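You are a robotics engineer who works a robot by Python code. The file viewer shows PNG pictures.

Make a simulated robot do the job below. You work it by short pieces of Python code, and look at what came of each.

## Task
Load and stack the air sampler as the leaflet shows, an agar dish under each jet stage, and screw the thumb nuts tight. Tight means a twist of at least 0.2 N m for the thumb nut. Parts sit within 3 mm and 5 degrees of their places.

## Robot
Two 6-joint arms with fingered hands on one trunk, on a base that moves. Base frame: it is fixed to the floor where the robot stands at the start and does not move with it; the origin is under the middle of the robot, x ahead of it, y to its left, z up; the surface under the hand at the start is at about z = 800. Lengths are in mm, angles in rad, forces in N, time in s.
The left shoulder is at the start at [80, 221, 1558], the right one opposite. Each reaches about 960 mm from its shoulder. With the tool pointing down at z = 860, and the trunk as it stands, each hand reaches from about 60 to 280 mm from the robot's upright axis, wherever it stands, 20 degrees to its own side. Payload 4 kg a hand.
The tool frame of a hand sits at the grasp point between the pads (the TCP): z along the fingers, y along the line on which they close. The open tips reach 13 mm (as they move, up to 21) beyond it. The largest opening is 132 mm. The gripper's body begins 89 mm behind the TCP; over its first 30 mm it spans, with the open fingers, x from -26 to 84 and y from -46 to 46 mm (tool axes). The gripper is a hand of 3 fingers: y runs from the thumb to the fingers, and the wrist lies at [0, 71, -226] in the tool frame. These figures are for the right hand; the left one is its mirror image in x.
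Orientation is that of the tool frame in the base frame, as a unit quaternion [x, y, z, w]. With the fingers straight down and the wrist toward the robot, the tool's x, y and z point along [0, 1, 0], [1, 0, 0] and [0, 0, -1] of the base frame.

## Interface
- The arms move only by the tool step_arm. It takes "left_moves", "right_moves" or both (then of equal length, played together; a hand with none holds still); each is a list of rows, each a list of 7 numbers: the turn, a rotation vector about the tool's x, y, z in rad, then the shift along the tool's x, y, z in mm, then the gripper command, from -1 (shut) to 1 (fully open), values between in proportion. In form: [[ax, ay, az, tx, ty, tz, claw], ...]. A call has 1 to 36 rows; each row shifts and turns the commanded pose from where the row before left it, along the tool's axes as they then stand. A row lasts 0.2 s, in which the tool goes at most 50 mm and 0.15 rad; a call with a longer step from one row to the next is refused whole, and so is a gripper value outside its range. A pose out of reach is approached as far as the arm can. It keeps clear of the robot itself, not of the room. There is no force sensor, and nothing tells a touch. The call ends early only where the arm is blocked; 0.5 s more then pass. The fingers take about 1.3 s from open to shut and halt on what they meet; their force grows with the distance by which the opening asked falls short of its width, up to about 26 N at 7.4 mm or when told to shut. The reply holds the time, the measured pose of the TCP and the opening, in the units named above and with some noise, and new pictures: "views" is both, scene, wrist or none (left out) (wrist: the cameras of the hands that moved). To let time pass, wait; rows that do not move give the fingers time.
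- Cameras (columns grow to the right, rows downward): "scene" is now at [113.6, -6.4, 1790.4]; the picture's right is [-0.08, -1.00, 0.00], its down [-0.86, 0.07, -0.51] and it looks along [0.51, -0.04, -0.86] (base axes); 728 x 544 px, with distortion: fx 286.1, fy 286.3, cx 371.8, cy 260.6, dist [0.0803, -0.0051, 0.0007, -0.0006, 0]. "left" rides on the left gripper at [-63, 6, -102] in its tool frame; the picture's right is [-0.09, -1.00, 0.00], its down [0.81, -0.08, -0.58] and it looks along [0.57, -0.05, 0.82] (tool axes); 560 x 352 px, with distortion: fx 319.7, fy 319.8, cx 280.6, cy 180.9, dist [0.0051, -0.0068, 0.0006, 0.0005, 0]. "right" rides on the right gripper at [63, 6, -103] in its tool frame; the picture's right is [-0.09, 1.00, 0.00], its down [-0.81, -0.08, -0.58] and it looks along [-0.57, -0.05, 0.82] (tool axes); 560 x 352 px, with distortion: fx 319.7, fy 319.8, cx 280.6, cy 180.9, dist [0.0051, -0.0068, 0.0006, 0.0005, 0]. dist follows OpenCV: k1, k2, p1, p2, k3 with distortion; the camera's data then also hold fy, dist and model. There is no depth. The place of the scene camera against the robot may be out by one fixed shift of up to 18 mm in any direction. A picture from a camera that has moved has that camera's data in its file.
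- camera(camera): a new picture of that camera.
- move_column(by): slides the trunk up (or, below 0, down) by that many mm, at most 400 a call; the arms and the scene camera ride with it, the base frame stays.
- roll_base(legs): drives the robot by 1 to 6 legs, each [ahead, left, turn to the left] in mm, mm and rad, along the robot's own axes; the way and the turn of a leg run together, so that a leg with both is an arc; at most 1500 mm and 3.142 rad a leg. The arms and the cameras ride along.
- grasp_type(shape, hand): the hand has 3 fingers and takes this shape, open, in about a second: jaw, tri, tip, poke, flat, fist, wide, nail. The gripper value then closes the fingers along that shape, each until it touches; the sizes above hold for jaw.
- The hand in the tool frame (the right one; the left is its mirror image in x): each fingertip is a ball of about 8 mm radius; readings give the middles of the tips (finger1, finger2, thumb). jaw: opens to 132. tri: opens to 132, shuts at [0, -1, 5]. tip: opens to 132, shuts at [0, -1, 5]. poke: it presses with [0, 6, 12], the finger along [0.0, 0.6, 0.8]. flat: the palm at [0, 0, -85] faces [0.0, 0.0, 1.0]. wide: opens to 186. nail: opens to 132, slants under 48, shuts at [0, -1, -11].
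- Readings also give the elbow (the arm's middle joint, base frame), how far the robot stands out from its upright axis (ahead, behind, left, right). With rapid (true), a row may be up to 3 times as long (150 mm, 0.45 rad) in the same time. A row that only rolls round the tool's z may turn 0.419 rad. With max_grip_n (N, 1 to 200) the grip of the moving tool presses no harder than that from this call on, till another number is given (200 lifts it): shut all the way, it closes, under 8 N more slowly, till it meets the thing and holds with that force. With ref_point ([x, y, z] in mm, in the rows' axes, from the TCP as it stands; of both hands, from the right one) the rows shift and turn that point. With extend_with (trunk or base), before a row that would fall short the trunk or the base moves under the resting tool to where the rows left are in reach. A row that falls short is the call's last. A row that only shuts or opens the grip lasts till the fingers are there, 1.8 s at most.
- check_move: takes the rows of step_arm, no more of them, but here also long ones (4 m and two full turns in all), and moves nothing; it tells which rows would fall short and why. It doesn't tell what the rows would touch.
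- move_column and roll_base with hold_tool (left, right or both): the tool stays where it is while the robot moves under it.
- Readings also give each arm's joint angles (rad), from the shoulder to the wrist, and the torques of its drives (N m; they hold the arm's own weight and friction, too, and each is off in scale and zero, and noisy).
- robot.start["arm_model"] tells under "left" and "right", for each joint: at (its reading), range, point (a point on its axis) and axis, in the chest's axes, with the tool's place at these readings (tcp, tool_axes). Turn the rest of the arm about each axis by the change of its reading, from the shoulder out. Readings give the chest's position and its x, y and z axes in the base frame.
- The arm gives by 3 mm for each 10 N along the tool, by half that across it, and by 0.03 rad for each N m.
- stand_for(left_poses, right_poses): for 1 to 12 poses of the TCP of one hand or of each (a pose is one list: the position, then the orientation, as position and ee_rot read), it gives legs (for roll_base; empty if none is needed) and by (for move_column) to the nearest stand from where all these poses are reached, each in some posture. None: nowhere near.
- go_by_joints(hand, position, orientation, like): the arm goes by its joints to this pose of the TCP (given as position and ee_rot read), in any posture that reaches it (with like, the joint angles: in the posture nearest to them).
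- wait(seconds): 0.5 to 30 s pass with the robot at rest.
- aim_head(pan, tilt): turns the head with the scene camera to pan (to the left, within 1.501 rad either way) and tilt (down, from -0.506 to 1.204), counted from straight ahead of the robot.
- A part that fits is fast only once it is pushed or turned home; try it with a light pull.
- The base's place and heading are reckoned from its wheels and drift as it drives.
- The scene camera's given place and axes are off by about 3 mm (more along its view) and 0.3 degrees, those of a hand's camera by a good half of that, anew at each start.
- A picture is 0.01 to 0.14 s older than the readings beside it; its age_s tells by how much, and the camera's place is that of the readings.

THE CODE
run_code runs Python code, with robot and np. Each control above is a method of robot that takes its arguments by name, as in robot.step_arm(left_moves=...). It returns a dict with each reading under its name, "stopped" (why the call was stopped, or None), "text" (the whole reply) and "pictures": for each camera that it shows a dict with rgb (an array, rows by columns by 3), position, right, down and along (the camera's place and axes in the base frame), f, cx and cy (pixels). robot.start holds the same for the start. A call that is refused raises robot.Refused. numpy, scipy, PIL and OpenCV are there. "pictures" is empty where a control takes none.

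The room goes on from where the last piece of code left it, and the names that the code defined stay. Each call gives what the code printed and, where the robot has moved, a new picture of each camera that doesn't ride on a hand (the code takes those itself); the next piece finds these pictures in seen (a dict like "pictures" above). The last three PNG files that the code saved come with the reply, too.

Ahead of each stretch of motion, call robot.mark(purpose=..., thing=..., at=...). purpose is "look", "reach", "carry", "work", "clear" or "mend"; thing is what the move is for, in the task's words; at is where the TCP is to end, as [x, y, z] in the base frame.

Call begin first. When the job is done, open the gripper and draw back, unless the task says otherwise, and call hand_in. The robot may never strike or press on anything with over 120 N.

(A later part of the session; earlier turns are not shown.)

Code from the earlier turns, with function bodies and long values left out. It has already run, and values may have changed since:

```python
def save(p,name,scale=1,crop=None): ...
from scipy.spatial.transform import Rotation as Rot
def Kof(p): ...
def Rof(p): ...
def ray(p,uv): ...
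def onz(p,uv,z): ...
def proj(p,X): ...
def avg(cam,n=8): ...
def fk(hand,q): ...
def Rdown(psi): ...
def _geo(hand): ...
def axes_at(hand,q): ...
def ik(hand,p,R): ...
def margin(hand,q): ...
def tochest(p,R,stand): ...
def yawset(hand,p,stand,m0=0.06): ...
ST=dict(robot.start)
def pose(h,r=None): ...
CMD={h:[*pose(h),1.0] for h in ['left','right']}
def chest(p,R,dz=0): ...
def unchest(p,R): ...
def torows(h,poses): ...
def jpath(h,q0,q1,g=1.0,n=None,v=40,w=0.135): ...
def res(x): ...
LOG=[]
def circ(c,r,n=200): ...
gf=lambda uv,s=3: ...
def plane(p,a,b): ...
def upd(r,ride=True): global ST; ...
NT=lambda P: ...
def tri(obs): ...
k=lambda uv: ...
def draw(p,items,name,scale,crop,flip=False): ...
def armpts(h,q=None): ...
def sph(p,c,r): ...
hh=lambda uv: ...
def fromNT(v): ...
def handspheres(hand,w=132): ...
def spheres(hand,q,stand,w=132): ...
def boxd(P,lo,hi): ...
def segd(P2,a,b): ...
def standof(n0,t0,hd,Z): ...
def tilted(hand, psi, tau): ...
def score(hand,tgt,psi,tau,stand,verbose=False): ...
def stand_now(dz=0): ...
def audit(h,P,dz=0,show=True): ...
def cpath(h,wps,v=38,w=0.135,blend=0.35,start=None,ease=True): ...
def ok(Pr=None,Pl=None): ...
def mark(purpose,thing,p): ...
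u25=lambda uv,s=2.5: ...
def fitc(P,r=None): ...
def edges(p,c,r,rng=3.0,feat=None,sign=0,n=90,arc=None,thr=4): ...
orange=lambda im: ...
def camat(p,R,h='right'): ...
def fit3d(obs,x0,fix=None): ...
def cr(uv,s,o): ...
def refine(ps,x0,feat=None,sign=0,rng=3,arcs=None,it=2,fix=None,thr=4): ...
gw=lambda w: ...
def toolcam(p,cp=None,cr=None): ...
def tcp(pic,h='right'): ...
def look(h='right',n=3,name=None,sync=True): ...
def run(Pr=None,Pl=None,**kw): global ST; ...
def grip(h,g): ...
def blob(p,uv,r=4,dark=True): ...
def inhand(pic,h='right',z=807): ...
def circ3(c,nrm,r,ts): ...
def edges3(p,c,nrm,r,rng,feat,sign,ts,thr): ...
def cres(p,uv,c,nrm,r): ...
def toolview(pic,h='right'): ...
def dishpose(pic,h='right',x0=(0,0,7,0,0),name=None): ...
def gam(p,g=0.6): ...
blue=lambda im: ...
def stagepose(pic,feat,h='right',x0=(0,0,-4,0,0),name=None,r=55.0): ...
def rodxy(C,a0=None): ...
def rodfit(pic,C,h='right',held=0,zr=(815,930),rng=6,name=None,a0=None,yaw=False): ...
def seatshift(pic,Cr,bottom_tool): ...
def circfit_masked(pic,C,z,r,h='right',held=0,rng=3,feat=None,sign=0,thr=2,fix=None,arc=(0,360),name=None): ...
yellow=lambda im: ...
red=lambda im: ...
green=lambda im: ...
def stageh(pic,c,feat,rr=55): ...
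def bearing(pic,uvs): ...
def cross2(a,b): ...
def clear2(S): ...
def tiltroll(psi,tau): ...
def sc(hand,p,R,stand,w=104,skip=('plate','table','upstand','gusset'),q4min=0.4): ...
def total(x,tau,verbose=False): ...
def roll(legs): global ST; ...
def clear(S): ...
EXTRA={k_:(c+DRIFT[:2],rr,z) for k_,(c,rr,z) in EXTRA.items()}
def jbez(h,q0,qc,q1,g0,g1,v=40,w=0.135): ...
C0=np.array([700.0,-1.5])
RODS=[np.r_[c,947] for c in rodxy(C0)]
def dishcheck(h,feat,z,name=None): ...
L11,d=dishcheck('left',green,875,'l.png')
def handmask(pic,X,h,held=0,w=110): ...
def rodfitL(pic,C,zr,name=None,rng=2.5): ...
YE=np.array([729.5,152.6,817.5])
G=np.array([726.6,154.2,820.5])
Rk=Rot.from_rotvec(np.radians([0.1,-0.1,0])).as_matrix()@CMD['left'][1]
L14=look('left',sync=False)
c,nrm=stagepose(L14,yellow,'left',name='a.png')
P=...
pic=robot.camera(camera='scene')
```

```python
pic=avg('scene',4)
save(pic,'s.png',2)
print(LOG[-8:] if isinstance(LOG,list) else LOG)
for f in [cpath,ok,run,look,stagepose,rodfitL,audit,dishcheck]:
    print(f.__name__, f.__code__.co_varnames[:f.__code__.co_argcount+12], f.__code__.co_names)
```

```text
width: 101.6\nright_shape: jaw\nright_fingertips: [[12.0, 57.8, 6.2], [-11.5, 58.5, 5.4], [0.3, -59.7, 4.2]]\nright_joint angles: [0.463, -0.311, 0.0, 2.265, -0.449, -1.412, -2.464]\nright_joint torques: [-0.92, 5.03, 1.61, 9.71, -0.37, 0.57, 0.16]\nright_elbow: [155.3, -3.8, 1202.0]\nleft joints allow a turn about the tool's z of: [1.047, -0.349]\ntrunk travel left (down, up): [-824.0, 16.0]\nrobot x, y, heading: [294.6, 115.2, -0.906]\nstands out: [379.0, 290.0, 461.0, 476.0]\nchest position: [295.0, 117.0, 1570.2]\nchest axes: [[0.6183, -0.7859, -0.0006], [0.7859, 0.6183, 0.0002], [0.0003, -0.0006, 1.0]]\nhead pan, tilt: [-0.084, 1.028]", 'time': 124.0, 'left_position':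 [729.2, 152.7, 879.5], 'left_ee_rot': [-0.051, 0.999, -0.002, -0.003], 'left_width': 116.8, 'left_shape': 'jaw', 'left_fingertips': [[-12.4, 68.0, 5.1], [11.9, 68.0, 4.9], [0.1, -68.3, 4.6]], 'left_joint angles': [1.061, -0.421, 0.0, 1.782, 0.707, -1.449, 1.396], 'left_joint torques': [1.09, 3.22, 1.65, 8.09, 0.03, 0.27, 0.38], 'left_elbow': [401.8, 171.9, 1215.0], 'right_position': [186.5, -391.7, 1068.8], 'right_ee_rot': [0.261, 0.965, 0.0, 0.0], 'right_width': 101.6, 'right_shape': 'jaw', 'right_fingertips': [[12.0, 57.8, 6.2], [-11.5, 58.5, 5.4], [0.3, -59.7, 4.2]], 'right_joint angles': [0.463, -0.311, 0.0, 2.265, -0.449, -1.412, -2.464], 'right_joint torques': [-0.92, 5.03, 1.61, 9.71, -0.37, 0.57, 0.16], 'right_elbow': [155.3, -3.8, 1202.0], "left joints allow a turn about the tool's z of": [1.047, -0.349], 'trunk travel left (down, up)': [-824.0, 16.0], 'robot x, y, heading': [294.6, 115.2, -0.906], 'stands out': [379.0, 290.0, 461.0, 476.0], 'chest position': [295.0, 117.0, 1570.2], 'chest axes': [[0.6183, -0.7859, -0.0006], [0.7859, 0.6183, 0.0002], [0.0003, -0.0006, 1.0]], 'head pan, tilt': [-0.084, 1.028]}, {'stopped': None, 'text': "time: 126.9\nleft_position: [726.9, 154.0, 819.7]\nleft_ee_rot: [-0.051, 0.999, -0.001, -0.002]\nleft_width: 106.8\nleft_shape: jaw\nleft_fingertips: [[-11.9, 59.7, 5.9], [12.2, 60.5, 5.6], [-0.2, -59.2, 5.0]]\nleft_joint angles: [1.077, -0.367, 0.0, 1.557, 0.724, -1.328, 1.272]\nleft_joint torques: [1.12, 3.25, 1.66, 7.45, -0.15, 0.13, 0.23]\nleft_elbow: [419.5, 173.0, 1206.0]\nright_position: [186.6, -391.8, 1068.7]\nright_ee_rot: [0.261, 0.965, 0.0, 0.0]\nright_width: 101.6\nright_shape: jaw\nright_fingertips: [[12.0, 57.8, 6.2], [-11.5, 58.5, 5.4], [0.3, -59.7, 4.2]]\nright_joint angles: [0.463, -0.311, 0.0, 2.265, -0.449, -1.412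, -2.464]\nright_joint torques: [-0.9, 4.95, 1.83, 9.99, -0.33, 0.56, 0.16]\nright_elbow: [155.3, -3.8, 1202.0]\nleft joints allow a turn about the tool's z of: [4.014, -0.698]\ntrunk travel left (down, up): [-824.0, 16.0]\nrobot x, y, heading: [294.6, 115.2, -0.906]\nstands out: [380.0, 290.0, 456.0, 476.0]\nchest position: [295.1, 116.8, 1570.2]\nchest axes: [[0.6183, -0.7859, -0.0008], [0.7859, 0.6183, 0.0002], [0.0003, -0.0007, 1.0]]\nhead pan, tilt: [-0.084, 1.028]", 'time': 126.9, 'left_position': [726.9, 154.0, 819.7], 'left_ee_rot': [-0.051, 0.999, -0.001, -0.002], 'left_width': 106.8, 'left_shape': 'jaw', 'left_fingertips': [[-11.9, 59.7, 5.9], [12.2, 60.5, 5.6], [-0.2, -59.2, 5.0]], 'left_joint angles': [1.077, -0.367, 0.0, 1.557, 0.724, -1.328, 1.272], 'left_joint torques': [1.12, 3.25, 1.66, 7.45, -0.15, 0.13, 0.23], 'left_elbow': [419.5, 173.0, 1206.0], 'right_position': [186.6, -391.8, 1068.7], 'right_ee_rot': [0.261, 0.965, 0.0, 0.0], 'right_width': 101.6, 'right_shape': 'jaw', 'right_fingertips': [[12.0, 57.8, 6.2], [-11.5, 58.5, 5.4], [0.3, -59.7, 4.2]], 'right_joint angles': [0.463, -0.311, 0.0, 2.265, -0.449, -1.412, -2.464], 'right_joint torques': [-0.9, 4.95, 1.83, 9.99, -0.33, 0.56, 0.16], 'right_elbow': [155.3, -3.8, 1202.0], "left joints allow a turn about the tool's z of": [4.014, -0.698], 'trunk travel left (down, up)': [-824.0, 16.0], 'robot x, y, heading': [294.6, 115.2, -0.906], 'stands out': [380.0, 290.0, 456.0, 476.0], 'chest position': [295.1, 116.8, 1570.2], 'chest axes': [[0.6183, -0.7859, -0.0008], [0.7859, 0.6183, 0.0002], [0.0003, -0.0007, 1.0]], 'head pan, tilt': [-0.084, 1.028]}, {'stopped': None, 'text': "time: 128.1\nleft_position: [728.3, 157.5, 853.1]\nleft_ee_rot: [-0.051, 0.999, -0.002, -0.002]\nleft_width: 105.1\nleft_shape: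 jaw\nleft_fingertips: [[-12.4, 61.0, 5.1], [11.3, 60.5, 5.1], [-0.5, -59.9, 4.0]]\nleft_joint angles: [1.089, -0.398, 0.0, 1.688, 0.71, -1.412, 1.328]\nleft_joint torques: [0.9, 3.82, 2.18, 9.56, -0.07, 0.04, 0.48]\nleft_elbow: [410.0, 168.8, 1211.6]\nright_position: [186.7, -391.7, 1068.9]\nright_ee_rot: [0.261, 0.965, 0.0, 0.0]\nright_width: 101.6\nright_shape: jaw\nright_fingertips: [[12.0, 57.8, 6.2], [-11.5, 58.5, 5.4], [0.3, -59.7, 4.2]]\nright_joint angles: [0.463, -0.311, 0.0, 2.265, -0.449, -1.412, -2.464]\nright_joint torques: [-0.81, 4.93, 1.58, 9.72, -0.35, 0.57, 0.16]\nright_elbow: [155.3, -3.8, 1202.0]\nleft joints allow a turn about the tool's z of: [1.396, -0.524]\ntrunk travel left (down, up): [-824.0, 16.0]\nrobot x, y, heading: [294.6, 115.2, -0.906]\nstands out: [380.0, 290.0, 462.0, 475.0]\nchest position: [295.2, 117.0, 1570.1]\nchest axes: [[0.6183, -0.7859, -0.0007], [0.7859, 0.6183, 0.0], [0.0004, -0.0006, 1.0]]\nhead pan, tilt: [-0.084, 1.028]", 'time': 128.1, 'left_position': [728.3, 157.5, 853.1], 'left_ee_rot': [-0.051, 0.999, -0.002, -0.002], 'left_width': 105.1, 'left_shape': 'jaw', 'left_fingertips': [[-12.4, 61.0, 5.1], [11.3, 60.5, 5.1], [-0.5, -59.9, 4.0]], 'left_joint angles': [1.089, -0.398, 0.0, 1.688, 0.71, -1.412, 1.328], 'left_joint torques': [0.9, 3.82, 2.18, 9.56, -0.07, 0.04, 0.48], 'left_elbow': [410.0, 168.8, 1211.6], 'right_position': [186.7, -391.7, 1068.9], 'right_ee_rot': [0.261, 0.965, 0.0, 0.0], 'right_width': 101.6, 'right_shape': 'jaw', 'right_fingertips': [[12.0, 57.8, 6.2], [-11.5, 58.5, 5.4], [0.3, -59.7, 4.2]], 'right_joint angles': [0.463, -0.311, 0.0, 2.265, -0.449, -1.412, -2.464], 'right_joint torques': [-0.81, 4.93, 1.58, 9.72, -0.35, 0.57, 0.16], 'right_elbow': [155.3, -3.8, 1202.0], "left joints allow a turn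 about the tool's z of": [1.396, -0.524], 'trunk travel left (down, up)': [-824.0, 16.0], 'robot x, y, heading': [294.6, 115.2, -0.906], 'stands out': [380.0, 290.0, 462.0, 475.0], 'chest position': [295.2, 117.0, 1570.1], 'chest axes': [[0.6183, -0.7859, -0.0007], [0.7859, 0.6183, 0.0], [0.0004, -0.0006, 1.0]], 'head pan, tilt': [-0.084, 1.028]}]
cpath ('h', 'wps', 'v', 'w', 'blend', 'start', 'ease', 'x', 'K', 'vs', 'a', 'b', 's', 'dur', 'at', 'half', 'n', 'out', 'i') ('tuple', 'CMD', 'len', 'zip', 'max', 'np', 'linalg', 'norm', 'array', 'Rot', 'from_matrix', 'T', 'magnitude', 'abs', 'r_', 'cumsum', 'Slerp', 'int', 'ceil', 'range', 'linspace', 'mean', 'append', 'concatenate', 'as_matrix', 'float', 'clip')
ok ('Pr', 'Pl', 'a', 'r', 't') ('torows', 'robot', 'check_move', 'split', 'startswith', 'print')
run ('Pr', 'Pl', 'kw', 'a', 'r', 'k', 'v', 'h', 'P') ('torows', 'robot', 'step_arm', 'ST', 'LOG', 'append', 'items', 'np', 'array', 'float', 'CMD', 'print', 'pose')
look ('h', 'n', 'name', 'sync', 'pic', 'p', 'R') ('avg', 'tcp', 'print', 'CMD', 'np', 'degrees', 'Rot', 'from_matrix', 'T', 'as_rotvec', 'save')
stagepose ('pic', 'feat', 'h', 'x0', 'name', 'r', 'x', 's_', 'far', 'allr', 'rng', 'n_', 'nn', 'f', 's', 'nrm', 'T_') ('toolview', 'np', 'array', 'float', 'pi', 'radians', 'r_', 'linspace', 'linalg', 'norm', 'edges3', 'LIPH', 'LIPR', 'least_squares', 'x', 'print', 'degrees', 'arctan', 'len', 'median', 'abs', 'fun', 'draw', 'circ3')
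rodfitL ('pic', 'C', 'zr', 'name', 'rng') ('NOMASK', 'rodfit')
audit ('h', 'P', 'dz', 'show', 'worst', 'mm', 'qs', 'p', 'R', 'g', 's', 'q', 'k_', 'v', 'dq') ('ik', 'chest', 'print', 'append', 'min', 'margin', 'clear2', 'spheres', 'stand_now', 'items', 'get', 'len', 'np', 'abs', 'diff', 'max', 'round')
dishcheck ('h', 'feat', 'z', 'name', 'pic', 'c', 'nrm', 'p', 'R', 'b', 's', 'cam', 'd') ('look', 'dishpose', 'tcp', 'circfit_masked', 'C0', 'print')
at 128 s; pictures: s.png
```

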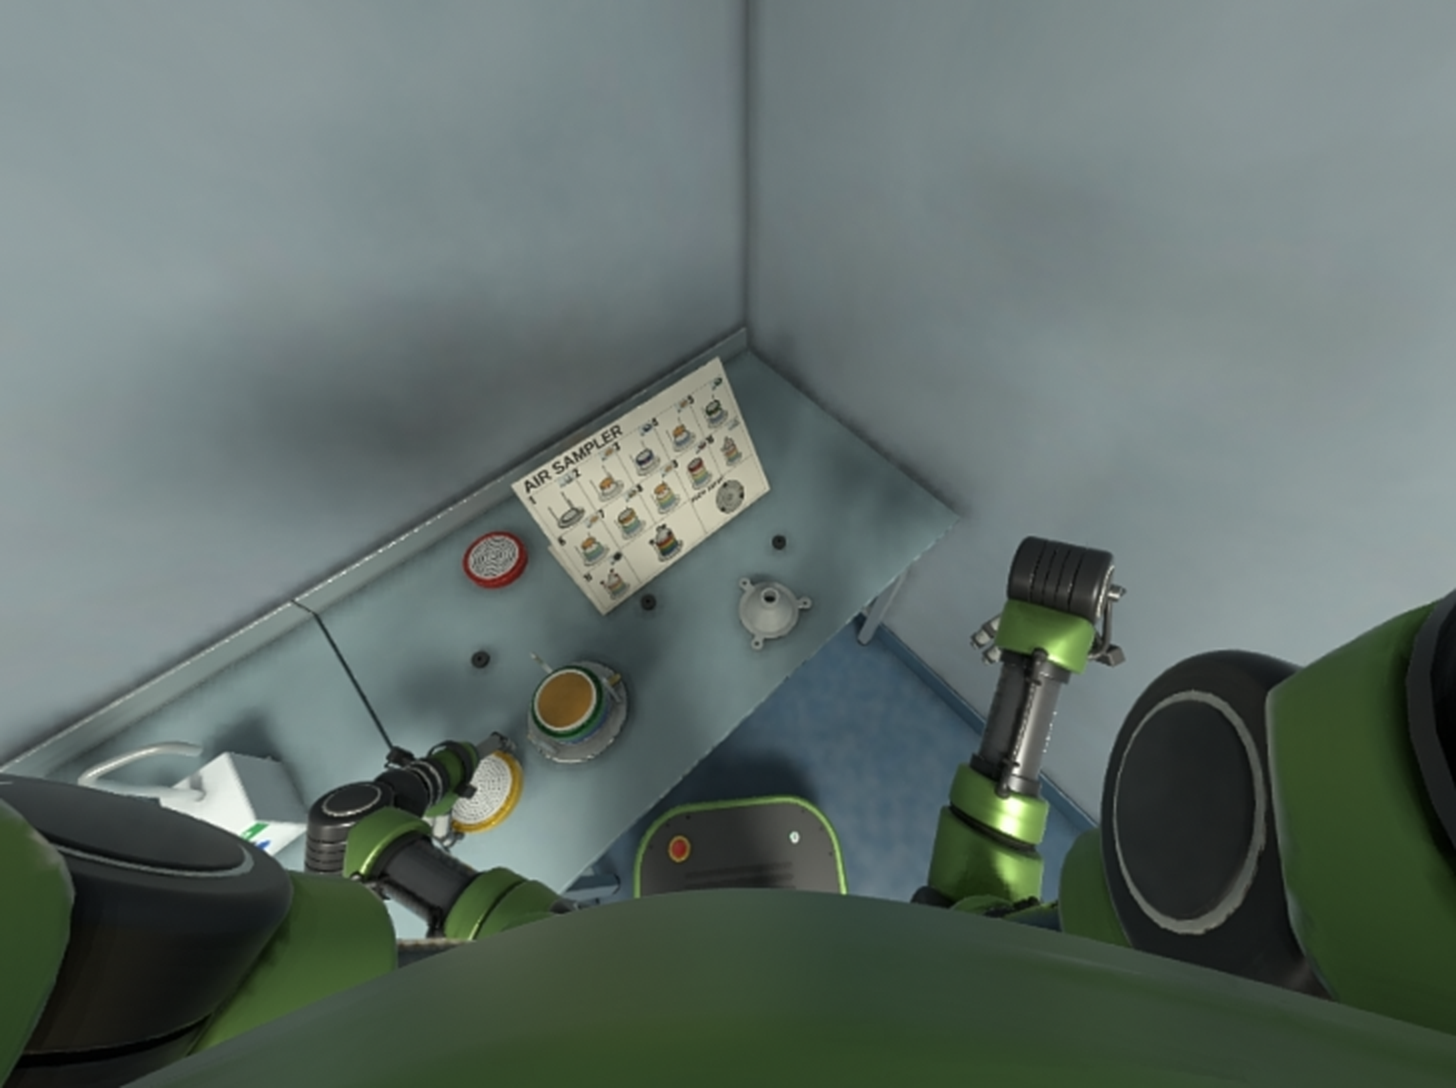

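```python
g=gw(103)
Rt=Rdown(66)
print(Rt)
tgt=np.array([699.6,-1.2,0])-Rt@np.array([0.17,1.08,0]); tgt[2]=921
print(tgt)
wps=[([730,152,930],Rdown(92),g),([732,128,988],Rdown(84),g),([tgt[0],tgt[1],992],Rt,g),([tgt[0],tgt[1],960],Rt,g,25),(tgt,Rt,g,15)]
wps=[(np.array(w[0],float),)+tuple(w[1:]) for w in wps]
P=cpath('left',wps)
for p,R,gg in P: print(np.round(p,1), round(np.degrees(np.arctan2(R[1,1],R[0,1])),1))
EXTRA.pop('yellow',None)
audit('left',P); ok(Pl=P)
```

```text
[[-0.91  0.41  0.  ]
 [ 0.41  0.91  0.  ]
 [ 0.    0.   -1.  ]]
[699.32  -2.26 921.  ]
[728.8 155.6 866.1] 95.3
[729.3 154.  893.6] 93.8
[730.2 148.2 930.8] 91.0
[730.6 135.5 964.7] 86.9
[727.1 110.8 984.4] 82.0
[719.1  76.5 989.6] 76.9
[709.8  39.6 990.7] 71.8
[702.6  10.7 986.1] 67.8
[699.4  -1.7 971. ] 66.1
[699.3  -2.3 951.7] 66.0
[699.3  -2.3 936.1] 66.0
[699.3  -2.3 925.2] 66.0
[699.3  -2.3 921. ] 66.0
left 13 rows; joint margin 0.31 (j6) max dq 0.16 {'rods': 12, 'table': 53, 'stack': 16, 'baseplate': 44}
left hand would fall short: row 5, 6, 7 (row 5: the arm would meet the robot's body; short by 21.0 mm and 0.052 rad; another posture of the arm reaches the last pose; with extend_with the robot looks for a place from which the rows are in reach)
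left fingertips at the last pose, as now bent (base frame): [[736.0, 49.0, 914.0], [714.0, 59.0, 914.0], [676.0, -56.0, 915.0]]
at 128 s; pictures: scene
```

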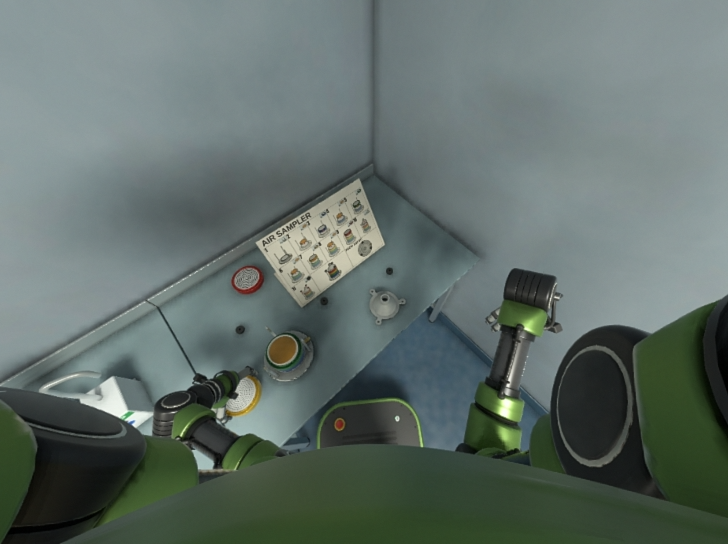

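```python
def W(l): return [(np.array(w[0],float),)+tuple(w[1:]) for w in l]
for (p1,a1,p2,a2) in [([738,150,930],84,[748,118,986],72),([745,148,930],80,[760,105,986],68),([735,152,930],78,[735,125,986],66)]:
    wps=W([(p1,Rdown(a1),g),(p2,Rdown(a2),g),([tgt[0]+2,tgt[1]+2,989],Rt,g),([tgt[0],tgt[1],955],Rt,g,25),(tgt,Rt,g,15)])
    P=cpath('left',wps)
    print(p1,a1,p2,a2); audit('left',P); ok(Pl=P)
```

```text
[738, 150, 930] 84 [748, 118, 986] 72
left 13 rows; joint margin 0.21 (j6) max dq 0.15 {'rods': 12, 'table': 52, 'stack': 16, 'baseplate': 44}
[745, 148, 930] 80 [760, 105, 986] 68
left 13 rows; joint margin 0.19 (j6) max dq 0.14 {'rods': 12, 'table': 52, 'stack': 16, 'baseplate': 43}
[735, 152, 930] 78 [735, 125, 986] 66
left 13 rows; joint margin 0.15 (j6) max dq 0.16 {'rods': 12, 'table': 51, 'stack': 16, 'baseplate': 43}
at 128 s; pictures: scene
```

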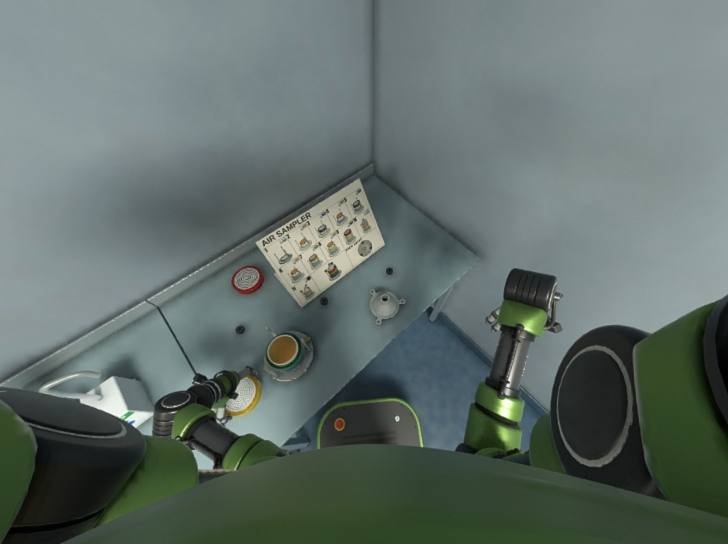

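```python
wps=W([([738,150,930],Rdown(84),g),([748,118,986],Rdown(72),g),([tgt[0]+1,tgt[1]+1,990],Rt,g),([tgt[0],tgt[1],955],Rt,g,25),(tgt,Rt,g,15)])
P=cpath('left',wps)
def discclear(P,r=55,below=21):
    out=[]
    pts=[CMD['left'][0]]+[x[0] for x in P]
    m=1e9
    for a,b in zip(pts[:-1],pts[1:]):
        for s in np.linspace(0,1,6):
            p=a+(b-a)*s
            for rd in RODS:
                dr=np.hypot(*(p-rd)[:2])-r-3; dz=p[2]-below-rd[2]
                d=np.hypot(max(dr,0),max(dz,0)) if (dr>0 or dz>0) else max(dr,dz)
                m=min(m,d)
    return m
print(discclear(P))
assert discclear(P)>8
mark('carry','yellow jet stage',[tgt[0],tgt[1],894.8])
run(Pl=P)
pic=look('left',4,'l.png')
c,nrm=stagepose(pic,yellow,'left',name='sp.png')[:2]
print(c,nrm)
```

```text
10.553721499347912
left t 131.1 read [699.8  -1.1 920.7] w 105.1 tips [[-12.4, 61.0, 5.1], [11.3, 60.5, 5.1], [-0.5, -59.9, 4.0]]
  left tcp [699.5   -1.21 920.91] off aim [ 0.18  1.05 -0.09] deg [-0.04  0.31 -0.11]
  shoulder centre in tool [ 0.24  1.11 -3.34] tilt deg [ 0.46 -0.08] n 50 50 40 res 0.10 bottom centre [ 0.42  1.08 18.66]
[ 0.24  1.11 -3.34] [ 0.01 -0.    1.  ]
at 131 s; pictures: scene, l.png, sp.png
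```

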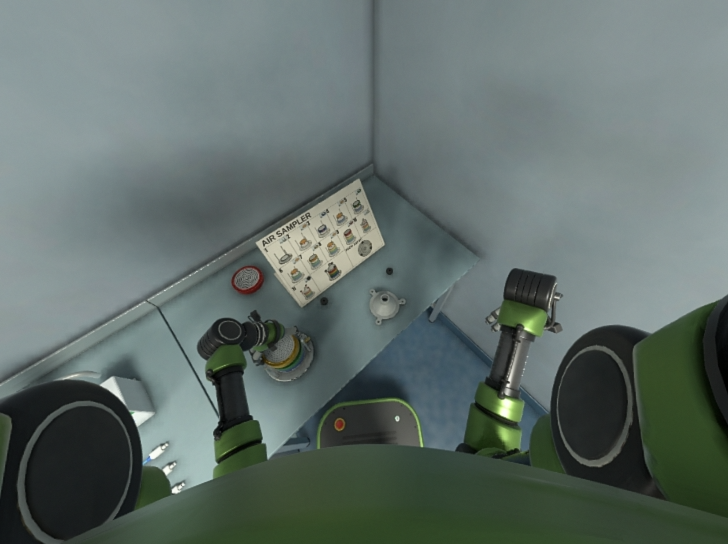

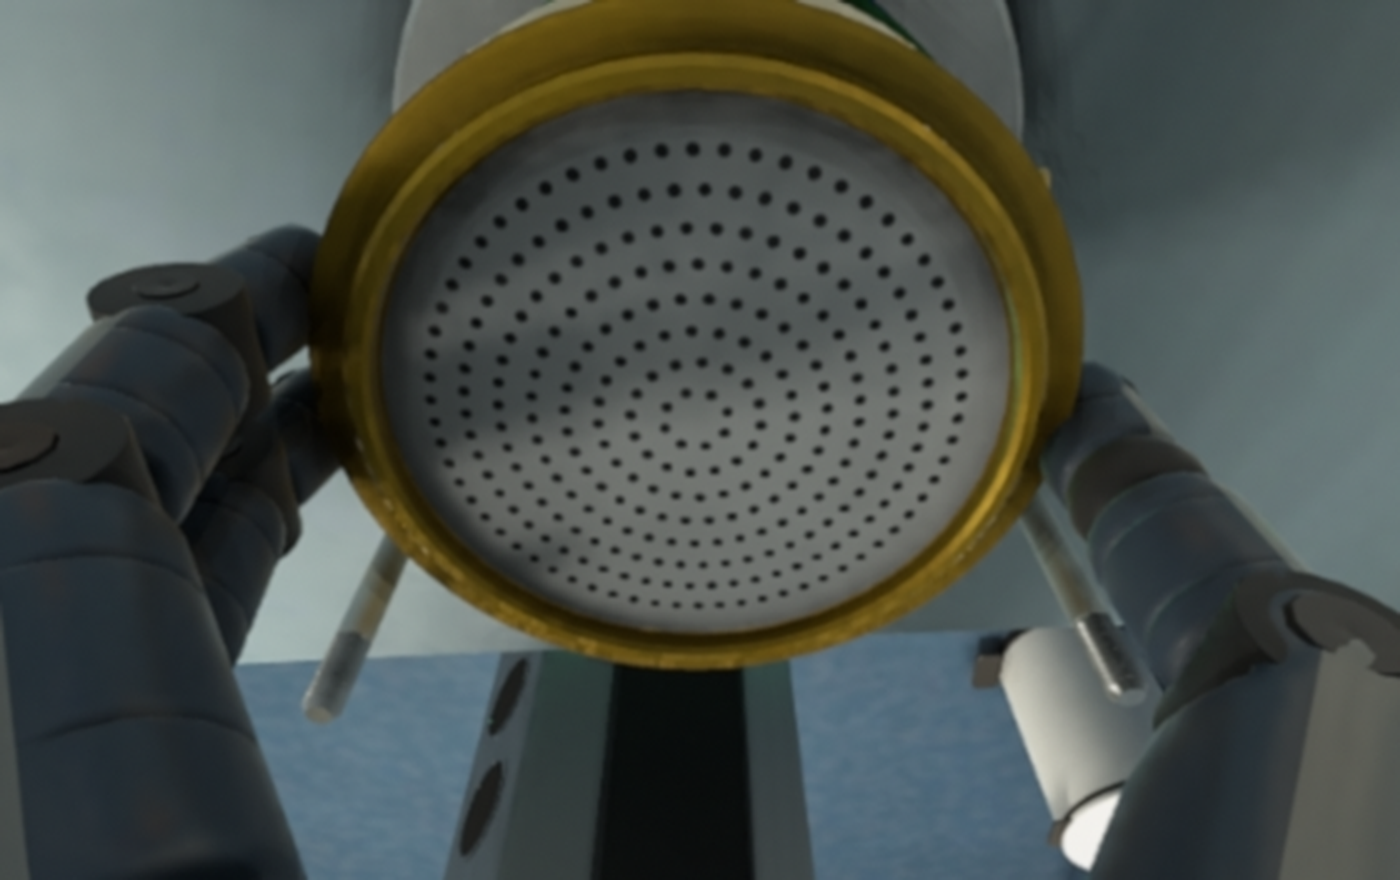

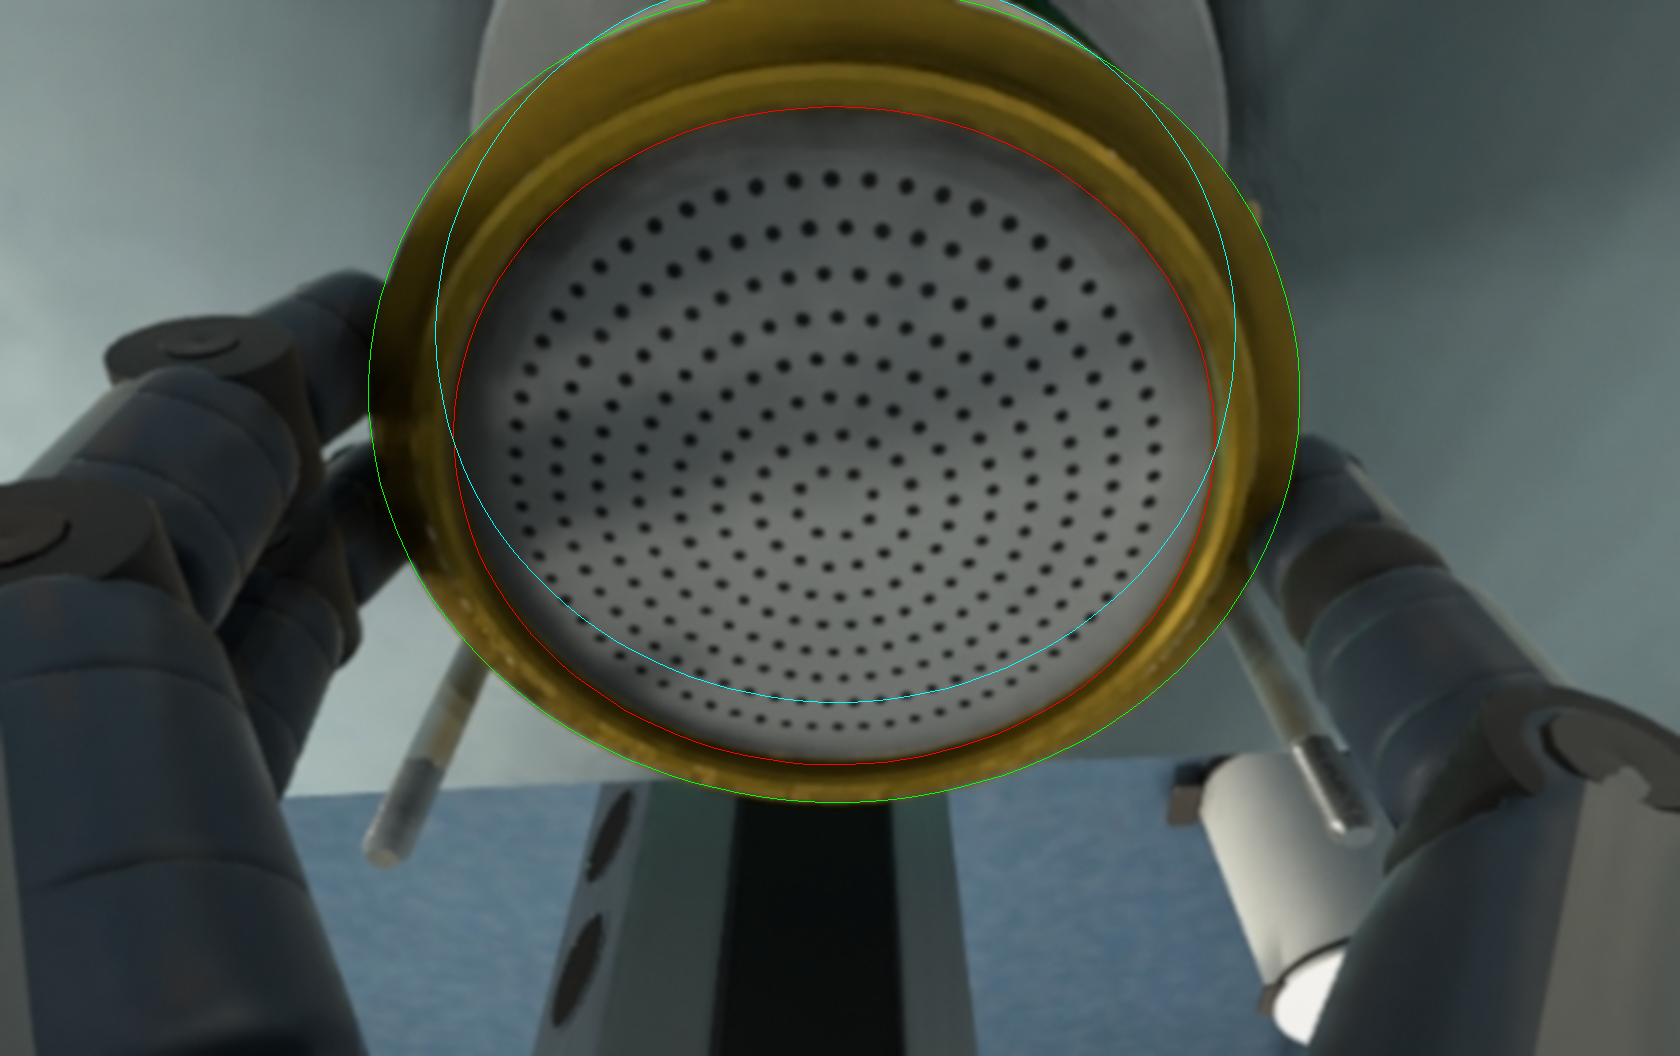

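```python
Y1=pic
p,R=tcp(pic,'left')
sc=p+R@c; sb=p+R@(c+24*nrm)
print('stage shoulder',sc,'bottom',sb)
r=rodfitL(pic,np.array([699.3,-2.5]),(905,944),name='rf.png'); print(r)
try:
    x=circfit_masked(pic,np.array([699.3,-1.6]),814,80,'left',held=0,fix=None,name='bp.png'); print(x)
except Exception as e: print('err',e)
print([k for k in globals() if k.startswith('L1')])
```

```text
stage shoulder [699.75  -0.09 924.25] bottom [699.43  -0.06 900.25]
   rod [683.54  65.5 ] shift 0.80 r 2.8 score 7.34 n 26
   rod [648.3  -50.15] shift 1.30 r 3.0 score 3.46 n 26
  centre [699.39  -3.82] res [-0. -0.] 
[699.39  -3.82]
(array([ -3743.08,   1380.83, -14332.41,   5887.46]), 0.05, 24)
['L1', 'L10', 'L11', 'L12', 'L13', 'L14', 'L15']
at 131 s; pictures: rf.png, bp.png
```

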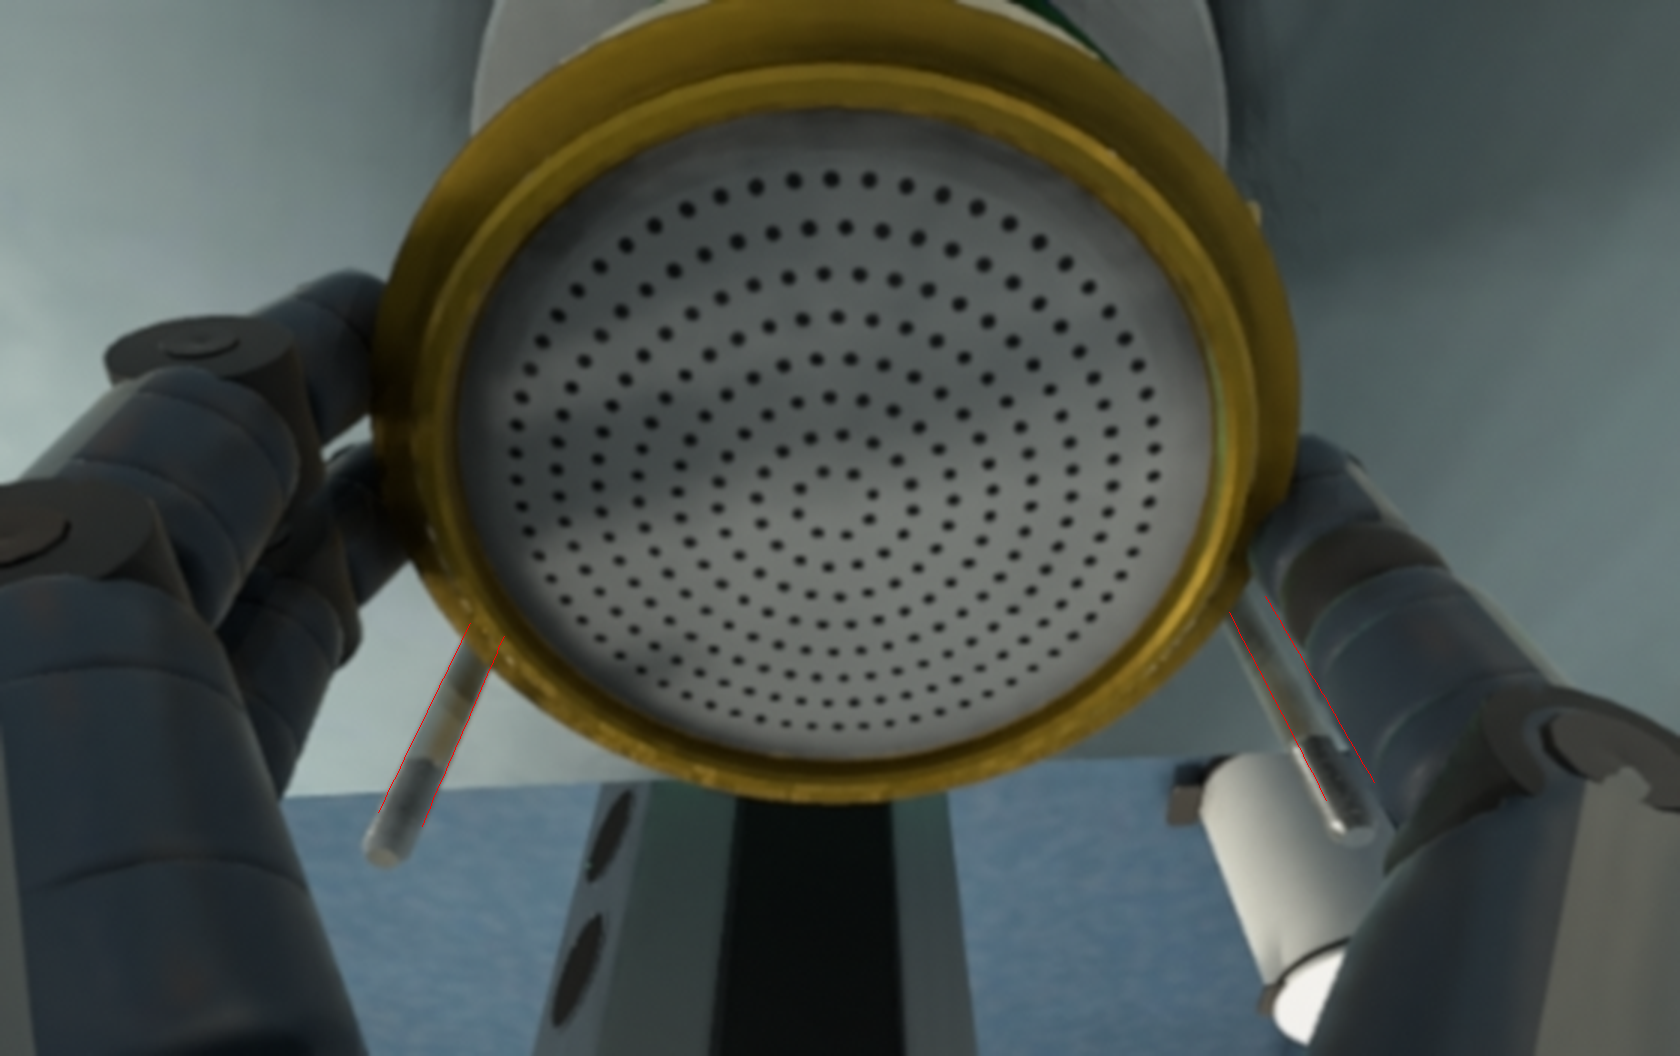

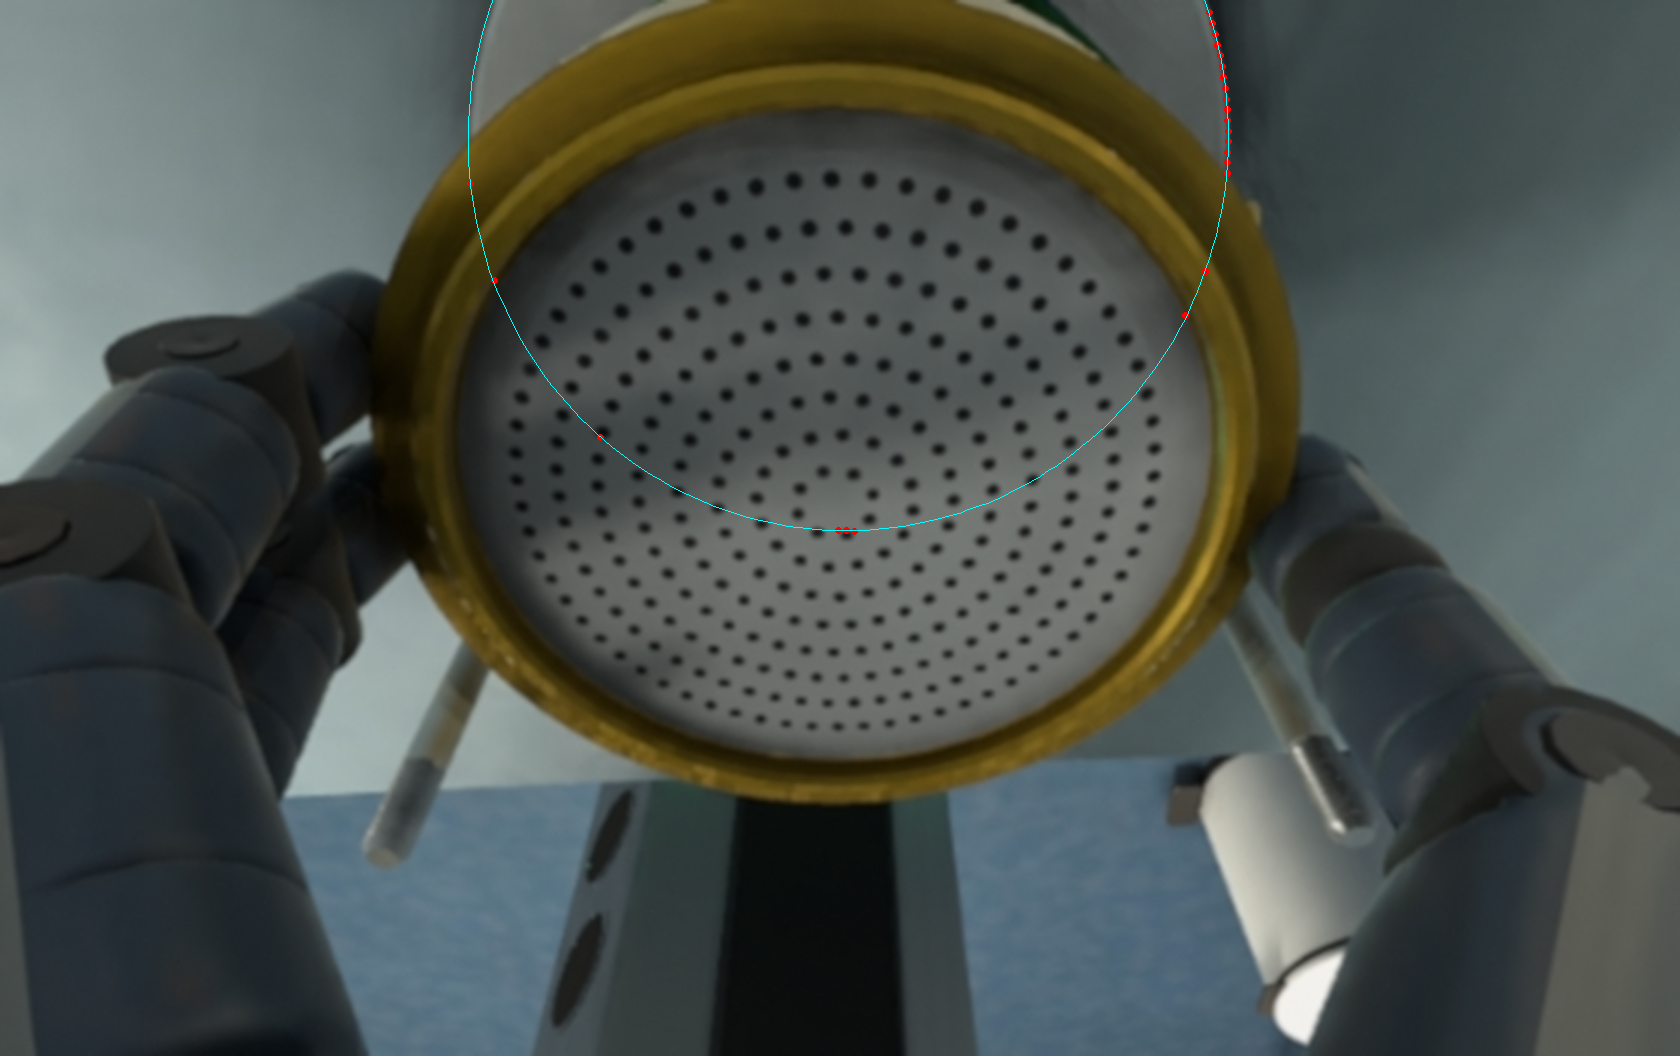

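```python
from PIL import Image
for nm in ['L10','L11','L12','L13','Y1']:
    q=globals()[nm]; p_,R_=tcp(q,'left'); print(nm,np.round(p_,1),round(np.degrees(np.arctan2(R_[1,1],R_[0,1])),1))
def patch(pic,P,half=16,s=12):
    uv=np.ravel(proj(pic,np.array(P,float)))[:2]
    x0=int(round(uv[0]))-half; y0=int(round(uv[1]))-half
    im=Image.fromarray(np.clip(pic['rgb'],0,255).astype(np.uint8)).crop((x0,y0,x0+2*half,y0+2*half)).resize((2*half*s,2*half*s),Image.BICUBIC)
    return np.array(im),(x0,y0),uv
import cv2
rows=[]
for nm in ['L11','L12','Y1']:
    q=globals()[nm]; row=[]
    for rd in RODS[1:]:
        im,o,uv=patch(q,rd); im=np.ascontiguousarray((255*(im/255.)**0.8).astype(np.uint8))
        for z in (947,934):
            cc=np.array([[rd[0]+3*np.cos(a),rd[1]+3*np.sin(a),z] for a in np.linspace(0,2*np.pi,40)])
            u=np.array([np.ravel(proj(q,x))[:2] for x in cc]); u=(u-np.array(o)+0.5)*12-0.5
            cv2.polylines(im,[np.round(u).astype(np.int32)],True,(255,0,0),1)
        row.append(im)
    rows.append(np.vstack(row))
Image.fromarray(np.hstack(rows)).save('tips.png')
save(L11,'l11.png',2)
```

```text
L10 [698.3   0.4 895. ] 66.1
L11 [700.    0.5 891.4] 66.2
L12 [700.8   0.5 969.9] 66.1
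L13 [729.4 151.1 879.2] 95.8
Y1 [699.5  -1.2 920.9] 65.9
at 131 s; pictures: tips.png, l11.png
```

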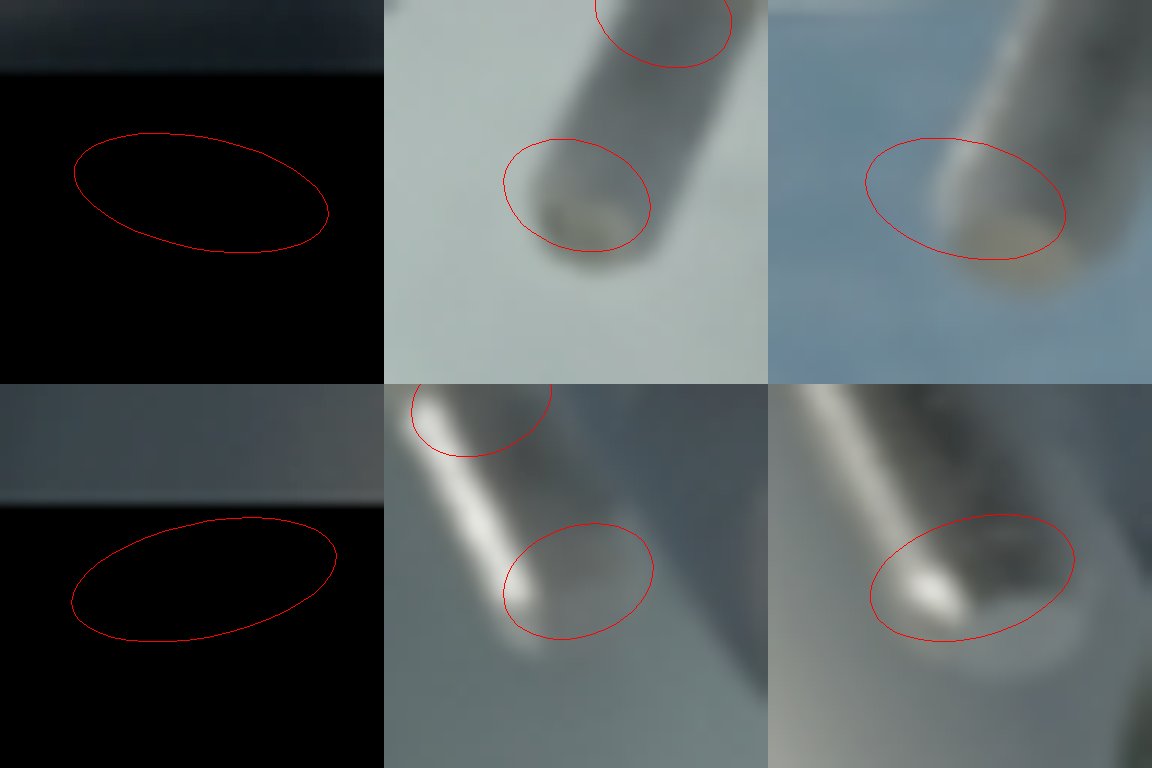

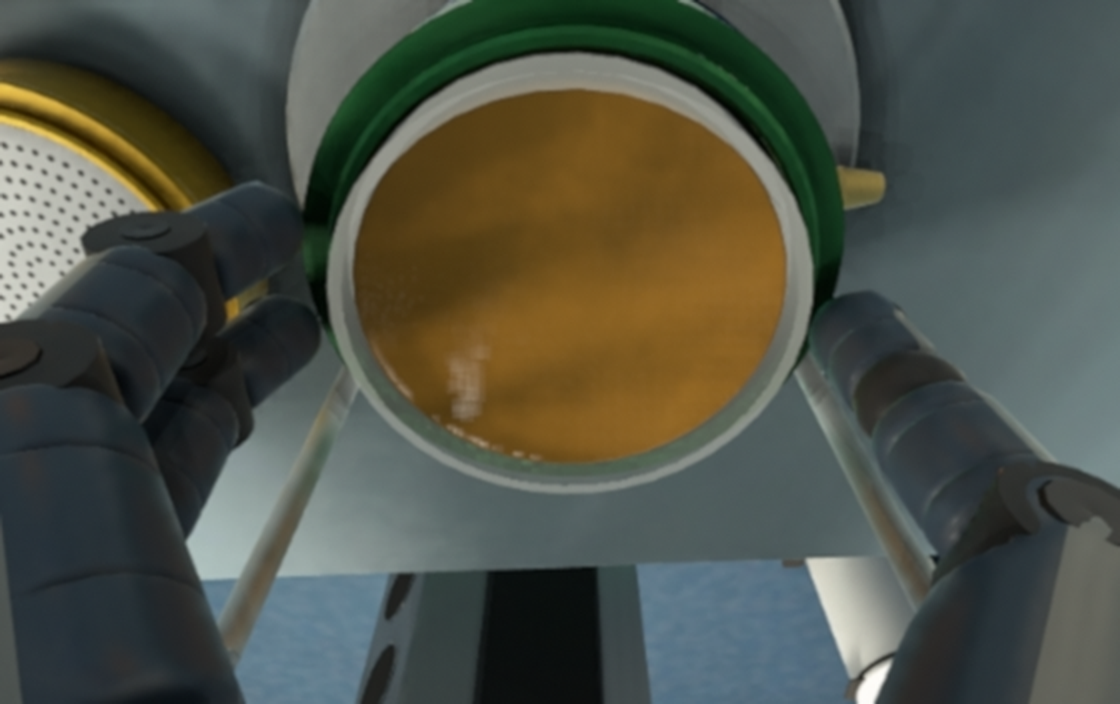

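```python
from scipy.ndimage import map_coordinates, gaussian_filter
from scipy.optimize import least_squares, minimize
def PJ(pic,P):
    P=np.atleast_2d(np.array(P,float))
    return np.array([np.ravel(proj(pic,x))[:2] for x in P])
def rodsil(pic,xy,z0,z1,r=3.0,n=14):
    cam=np.array(pic['position'],float); d=np.array([xy[0]-cam[0],xy[1]-cam[1]]); D=np.linalg.norm(d); d/=D; t=np.array([-d[1],d[0]])
    sa=r/D; ca=np.sqrt(1-sa*sa)
    out=[]
    for sg in (1,-1):
        e=np.array(xy)+r*(sg*t*ca-d*sa)
        out.append(np.array([[e[0],e[1],z] for z in np.linspace(z0,z1,n)]))
    return out
def gradscore(pic,curves):
    im=pic['rgb'].astype(float); s=0
    for cv in curves:
        u=PJ(pic,cv); t=np.gradient(u,axis=0); t/=np.linalg.norm(t,axis=1)[:,None]; nn=np.c_[-t[:,1],t[:,0]]
        a=np.stack([map_coordinates(im[...,k],[(u+0.7*nn)[:,1],(u+0.7*nn)[:,0]],order=1) for k in range(3)],1)
        b=np.stack([map_coordinates(im[...,k],[(u-0.7*nn)[:,1],(u-0.7*nn)[:,0]],order=1) for k in range(3)],1)
        s+=np.mean(np.linalg.norm(a-b,axis=1))
    return s
def profile(pic,xy,z0,z1,name=None):
    cam=np.array(pic['position'],float); d=np.array([xy[0]-cam[0],xy[1]-cam[1]]); d/=np.linalg.norm(d); t=np.array([-d[1],d[0]])
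    ss=np.arange(-7,7.01,0.1); im=pic['rgb'].astype(float); pr=[]
    for s in ss:
        u=PJ(pic,[[xy[0]+s*t[0],xy[1]+s*t[1],z] for z in np.linspace(z0,z1,12)])
        pr.append([map_coordinates(im[...,k],[u[:,1],u[:,0]],order=1).mean() for k in range(3)])
    return ss,np.array(pr),t
import matplotlib; matplotlib.use('Agg'); import matplotlib.pyplot as plt
fig,ax=plt.subplots(2,2,figsize=(14,9))
for j,nm in enumerate(['L12','Y1']):
    q=globals()[nm]
    for i,rd in enumerate(RODS[1:]):
        for (z0,z1,ls) in [(937,945,'-'),(915,930,'--')]:
            ss,pr,t=profile(q,rd[:2],z0,z1)
            for k,cn in enumerate('rgb'): ax[i,j].plot(ss,pr[:,k],cn+ls)
        ax[i,j].set_title(f'{nm} rod {i} t={np.round(t,2)}'); ax[i,j].grid(); ax[i,j].set_xticks(range(-7,8))
plt.tight_layout(); plt.savefig('pf.png',dpi=90)
for nm in ['L11','L12']:
    q=globals()[nm]
    print(nm,circfit_masked(q,np.array([699.6,-1.2]),875,55,'left',held=0,feat=green,fix={3:55},name='g.png'))
```

```text
Traceback (most recent call last):
  File "code98", line 29, in <module>
    import matplotlib; matplotlib.use('Agg'); import matplotlib.pyplot as plt
    ^^^^^^^^^^^^^^^^^
ModuleNotFoundError: No module named 'matplotlib'
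at 131 s; pictures: none, as the robot has not moved
```

```python
def plotprof(items,name,W_=700,H_=360,cols=2):
    tiles=[]
    for title,curves in items:
        im=np.full((H_,W_,3),255,np.uint8)
        for s in range(-7,8):
            x=int((s+7)/14*(W_-1)); cv2.line(im,(x,0),(x,H_),(200,200,200) if s else (0,0,0),1); cv2.putText(im,str(s),(x+2,H_-5),0,0.4,(0,0,0))
        for ss,pr,th in curves:
            for k,cn in enumerate([(255,0,0),(0,160,0),(0,0,255)]):
                pts=np.c_[(ss+7)/14*(W_-1),H_-pr[:,k]/255*H_].astype(np.int32); cv2.polylines(im,[pts],False,cn,th)
        cv2.putText(im,title,(5,15),0,0.5,(0,0,0)); tiles.append(im)
    Image.fromarray(np.vstack([np.hstack(tiles[i:i+cols]) for i in range(0,len(tiles),cols)])).save(name)
items=[]
for i,rd in enumerate(RODS[1:]):
    for nm in ['L12','Y1']:
        q=globals()[nm]; cs=[]
        for (z0,z1,th) in [(940,946,2),(915,930,1)]:
            ss,pr,t=profile(q,rd[:2],z0,z1); cs.append((ss,pr,th))
        items.append((f'{nm} rod {i} t={np.round(t,2)}',cs))
plotprof(items,'pf.png')
for nm in ['L11','L12']:
    q=globals()[nm]
    for fx in [{3:55},[3],None]:
        try:
            print(nm,fx,circfit_masked(q,np.array([699.6,-1.2]),875,55,'left',held=0,feat=green,fix=fx,name='g.png')); break
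        except Exception as e: print('err',fx,repr(e))
```

```text
L11 {3: 55} (array([698.57,  -1.08, 875.4 ,  55.  ]), 0.17, 150)
L12 {3: 55} (array([699.39,  -0.95, 875.36,  55.  ]), 0.21, 163)
at 131 s; pictures: pf.png, g.png
```

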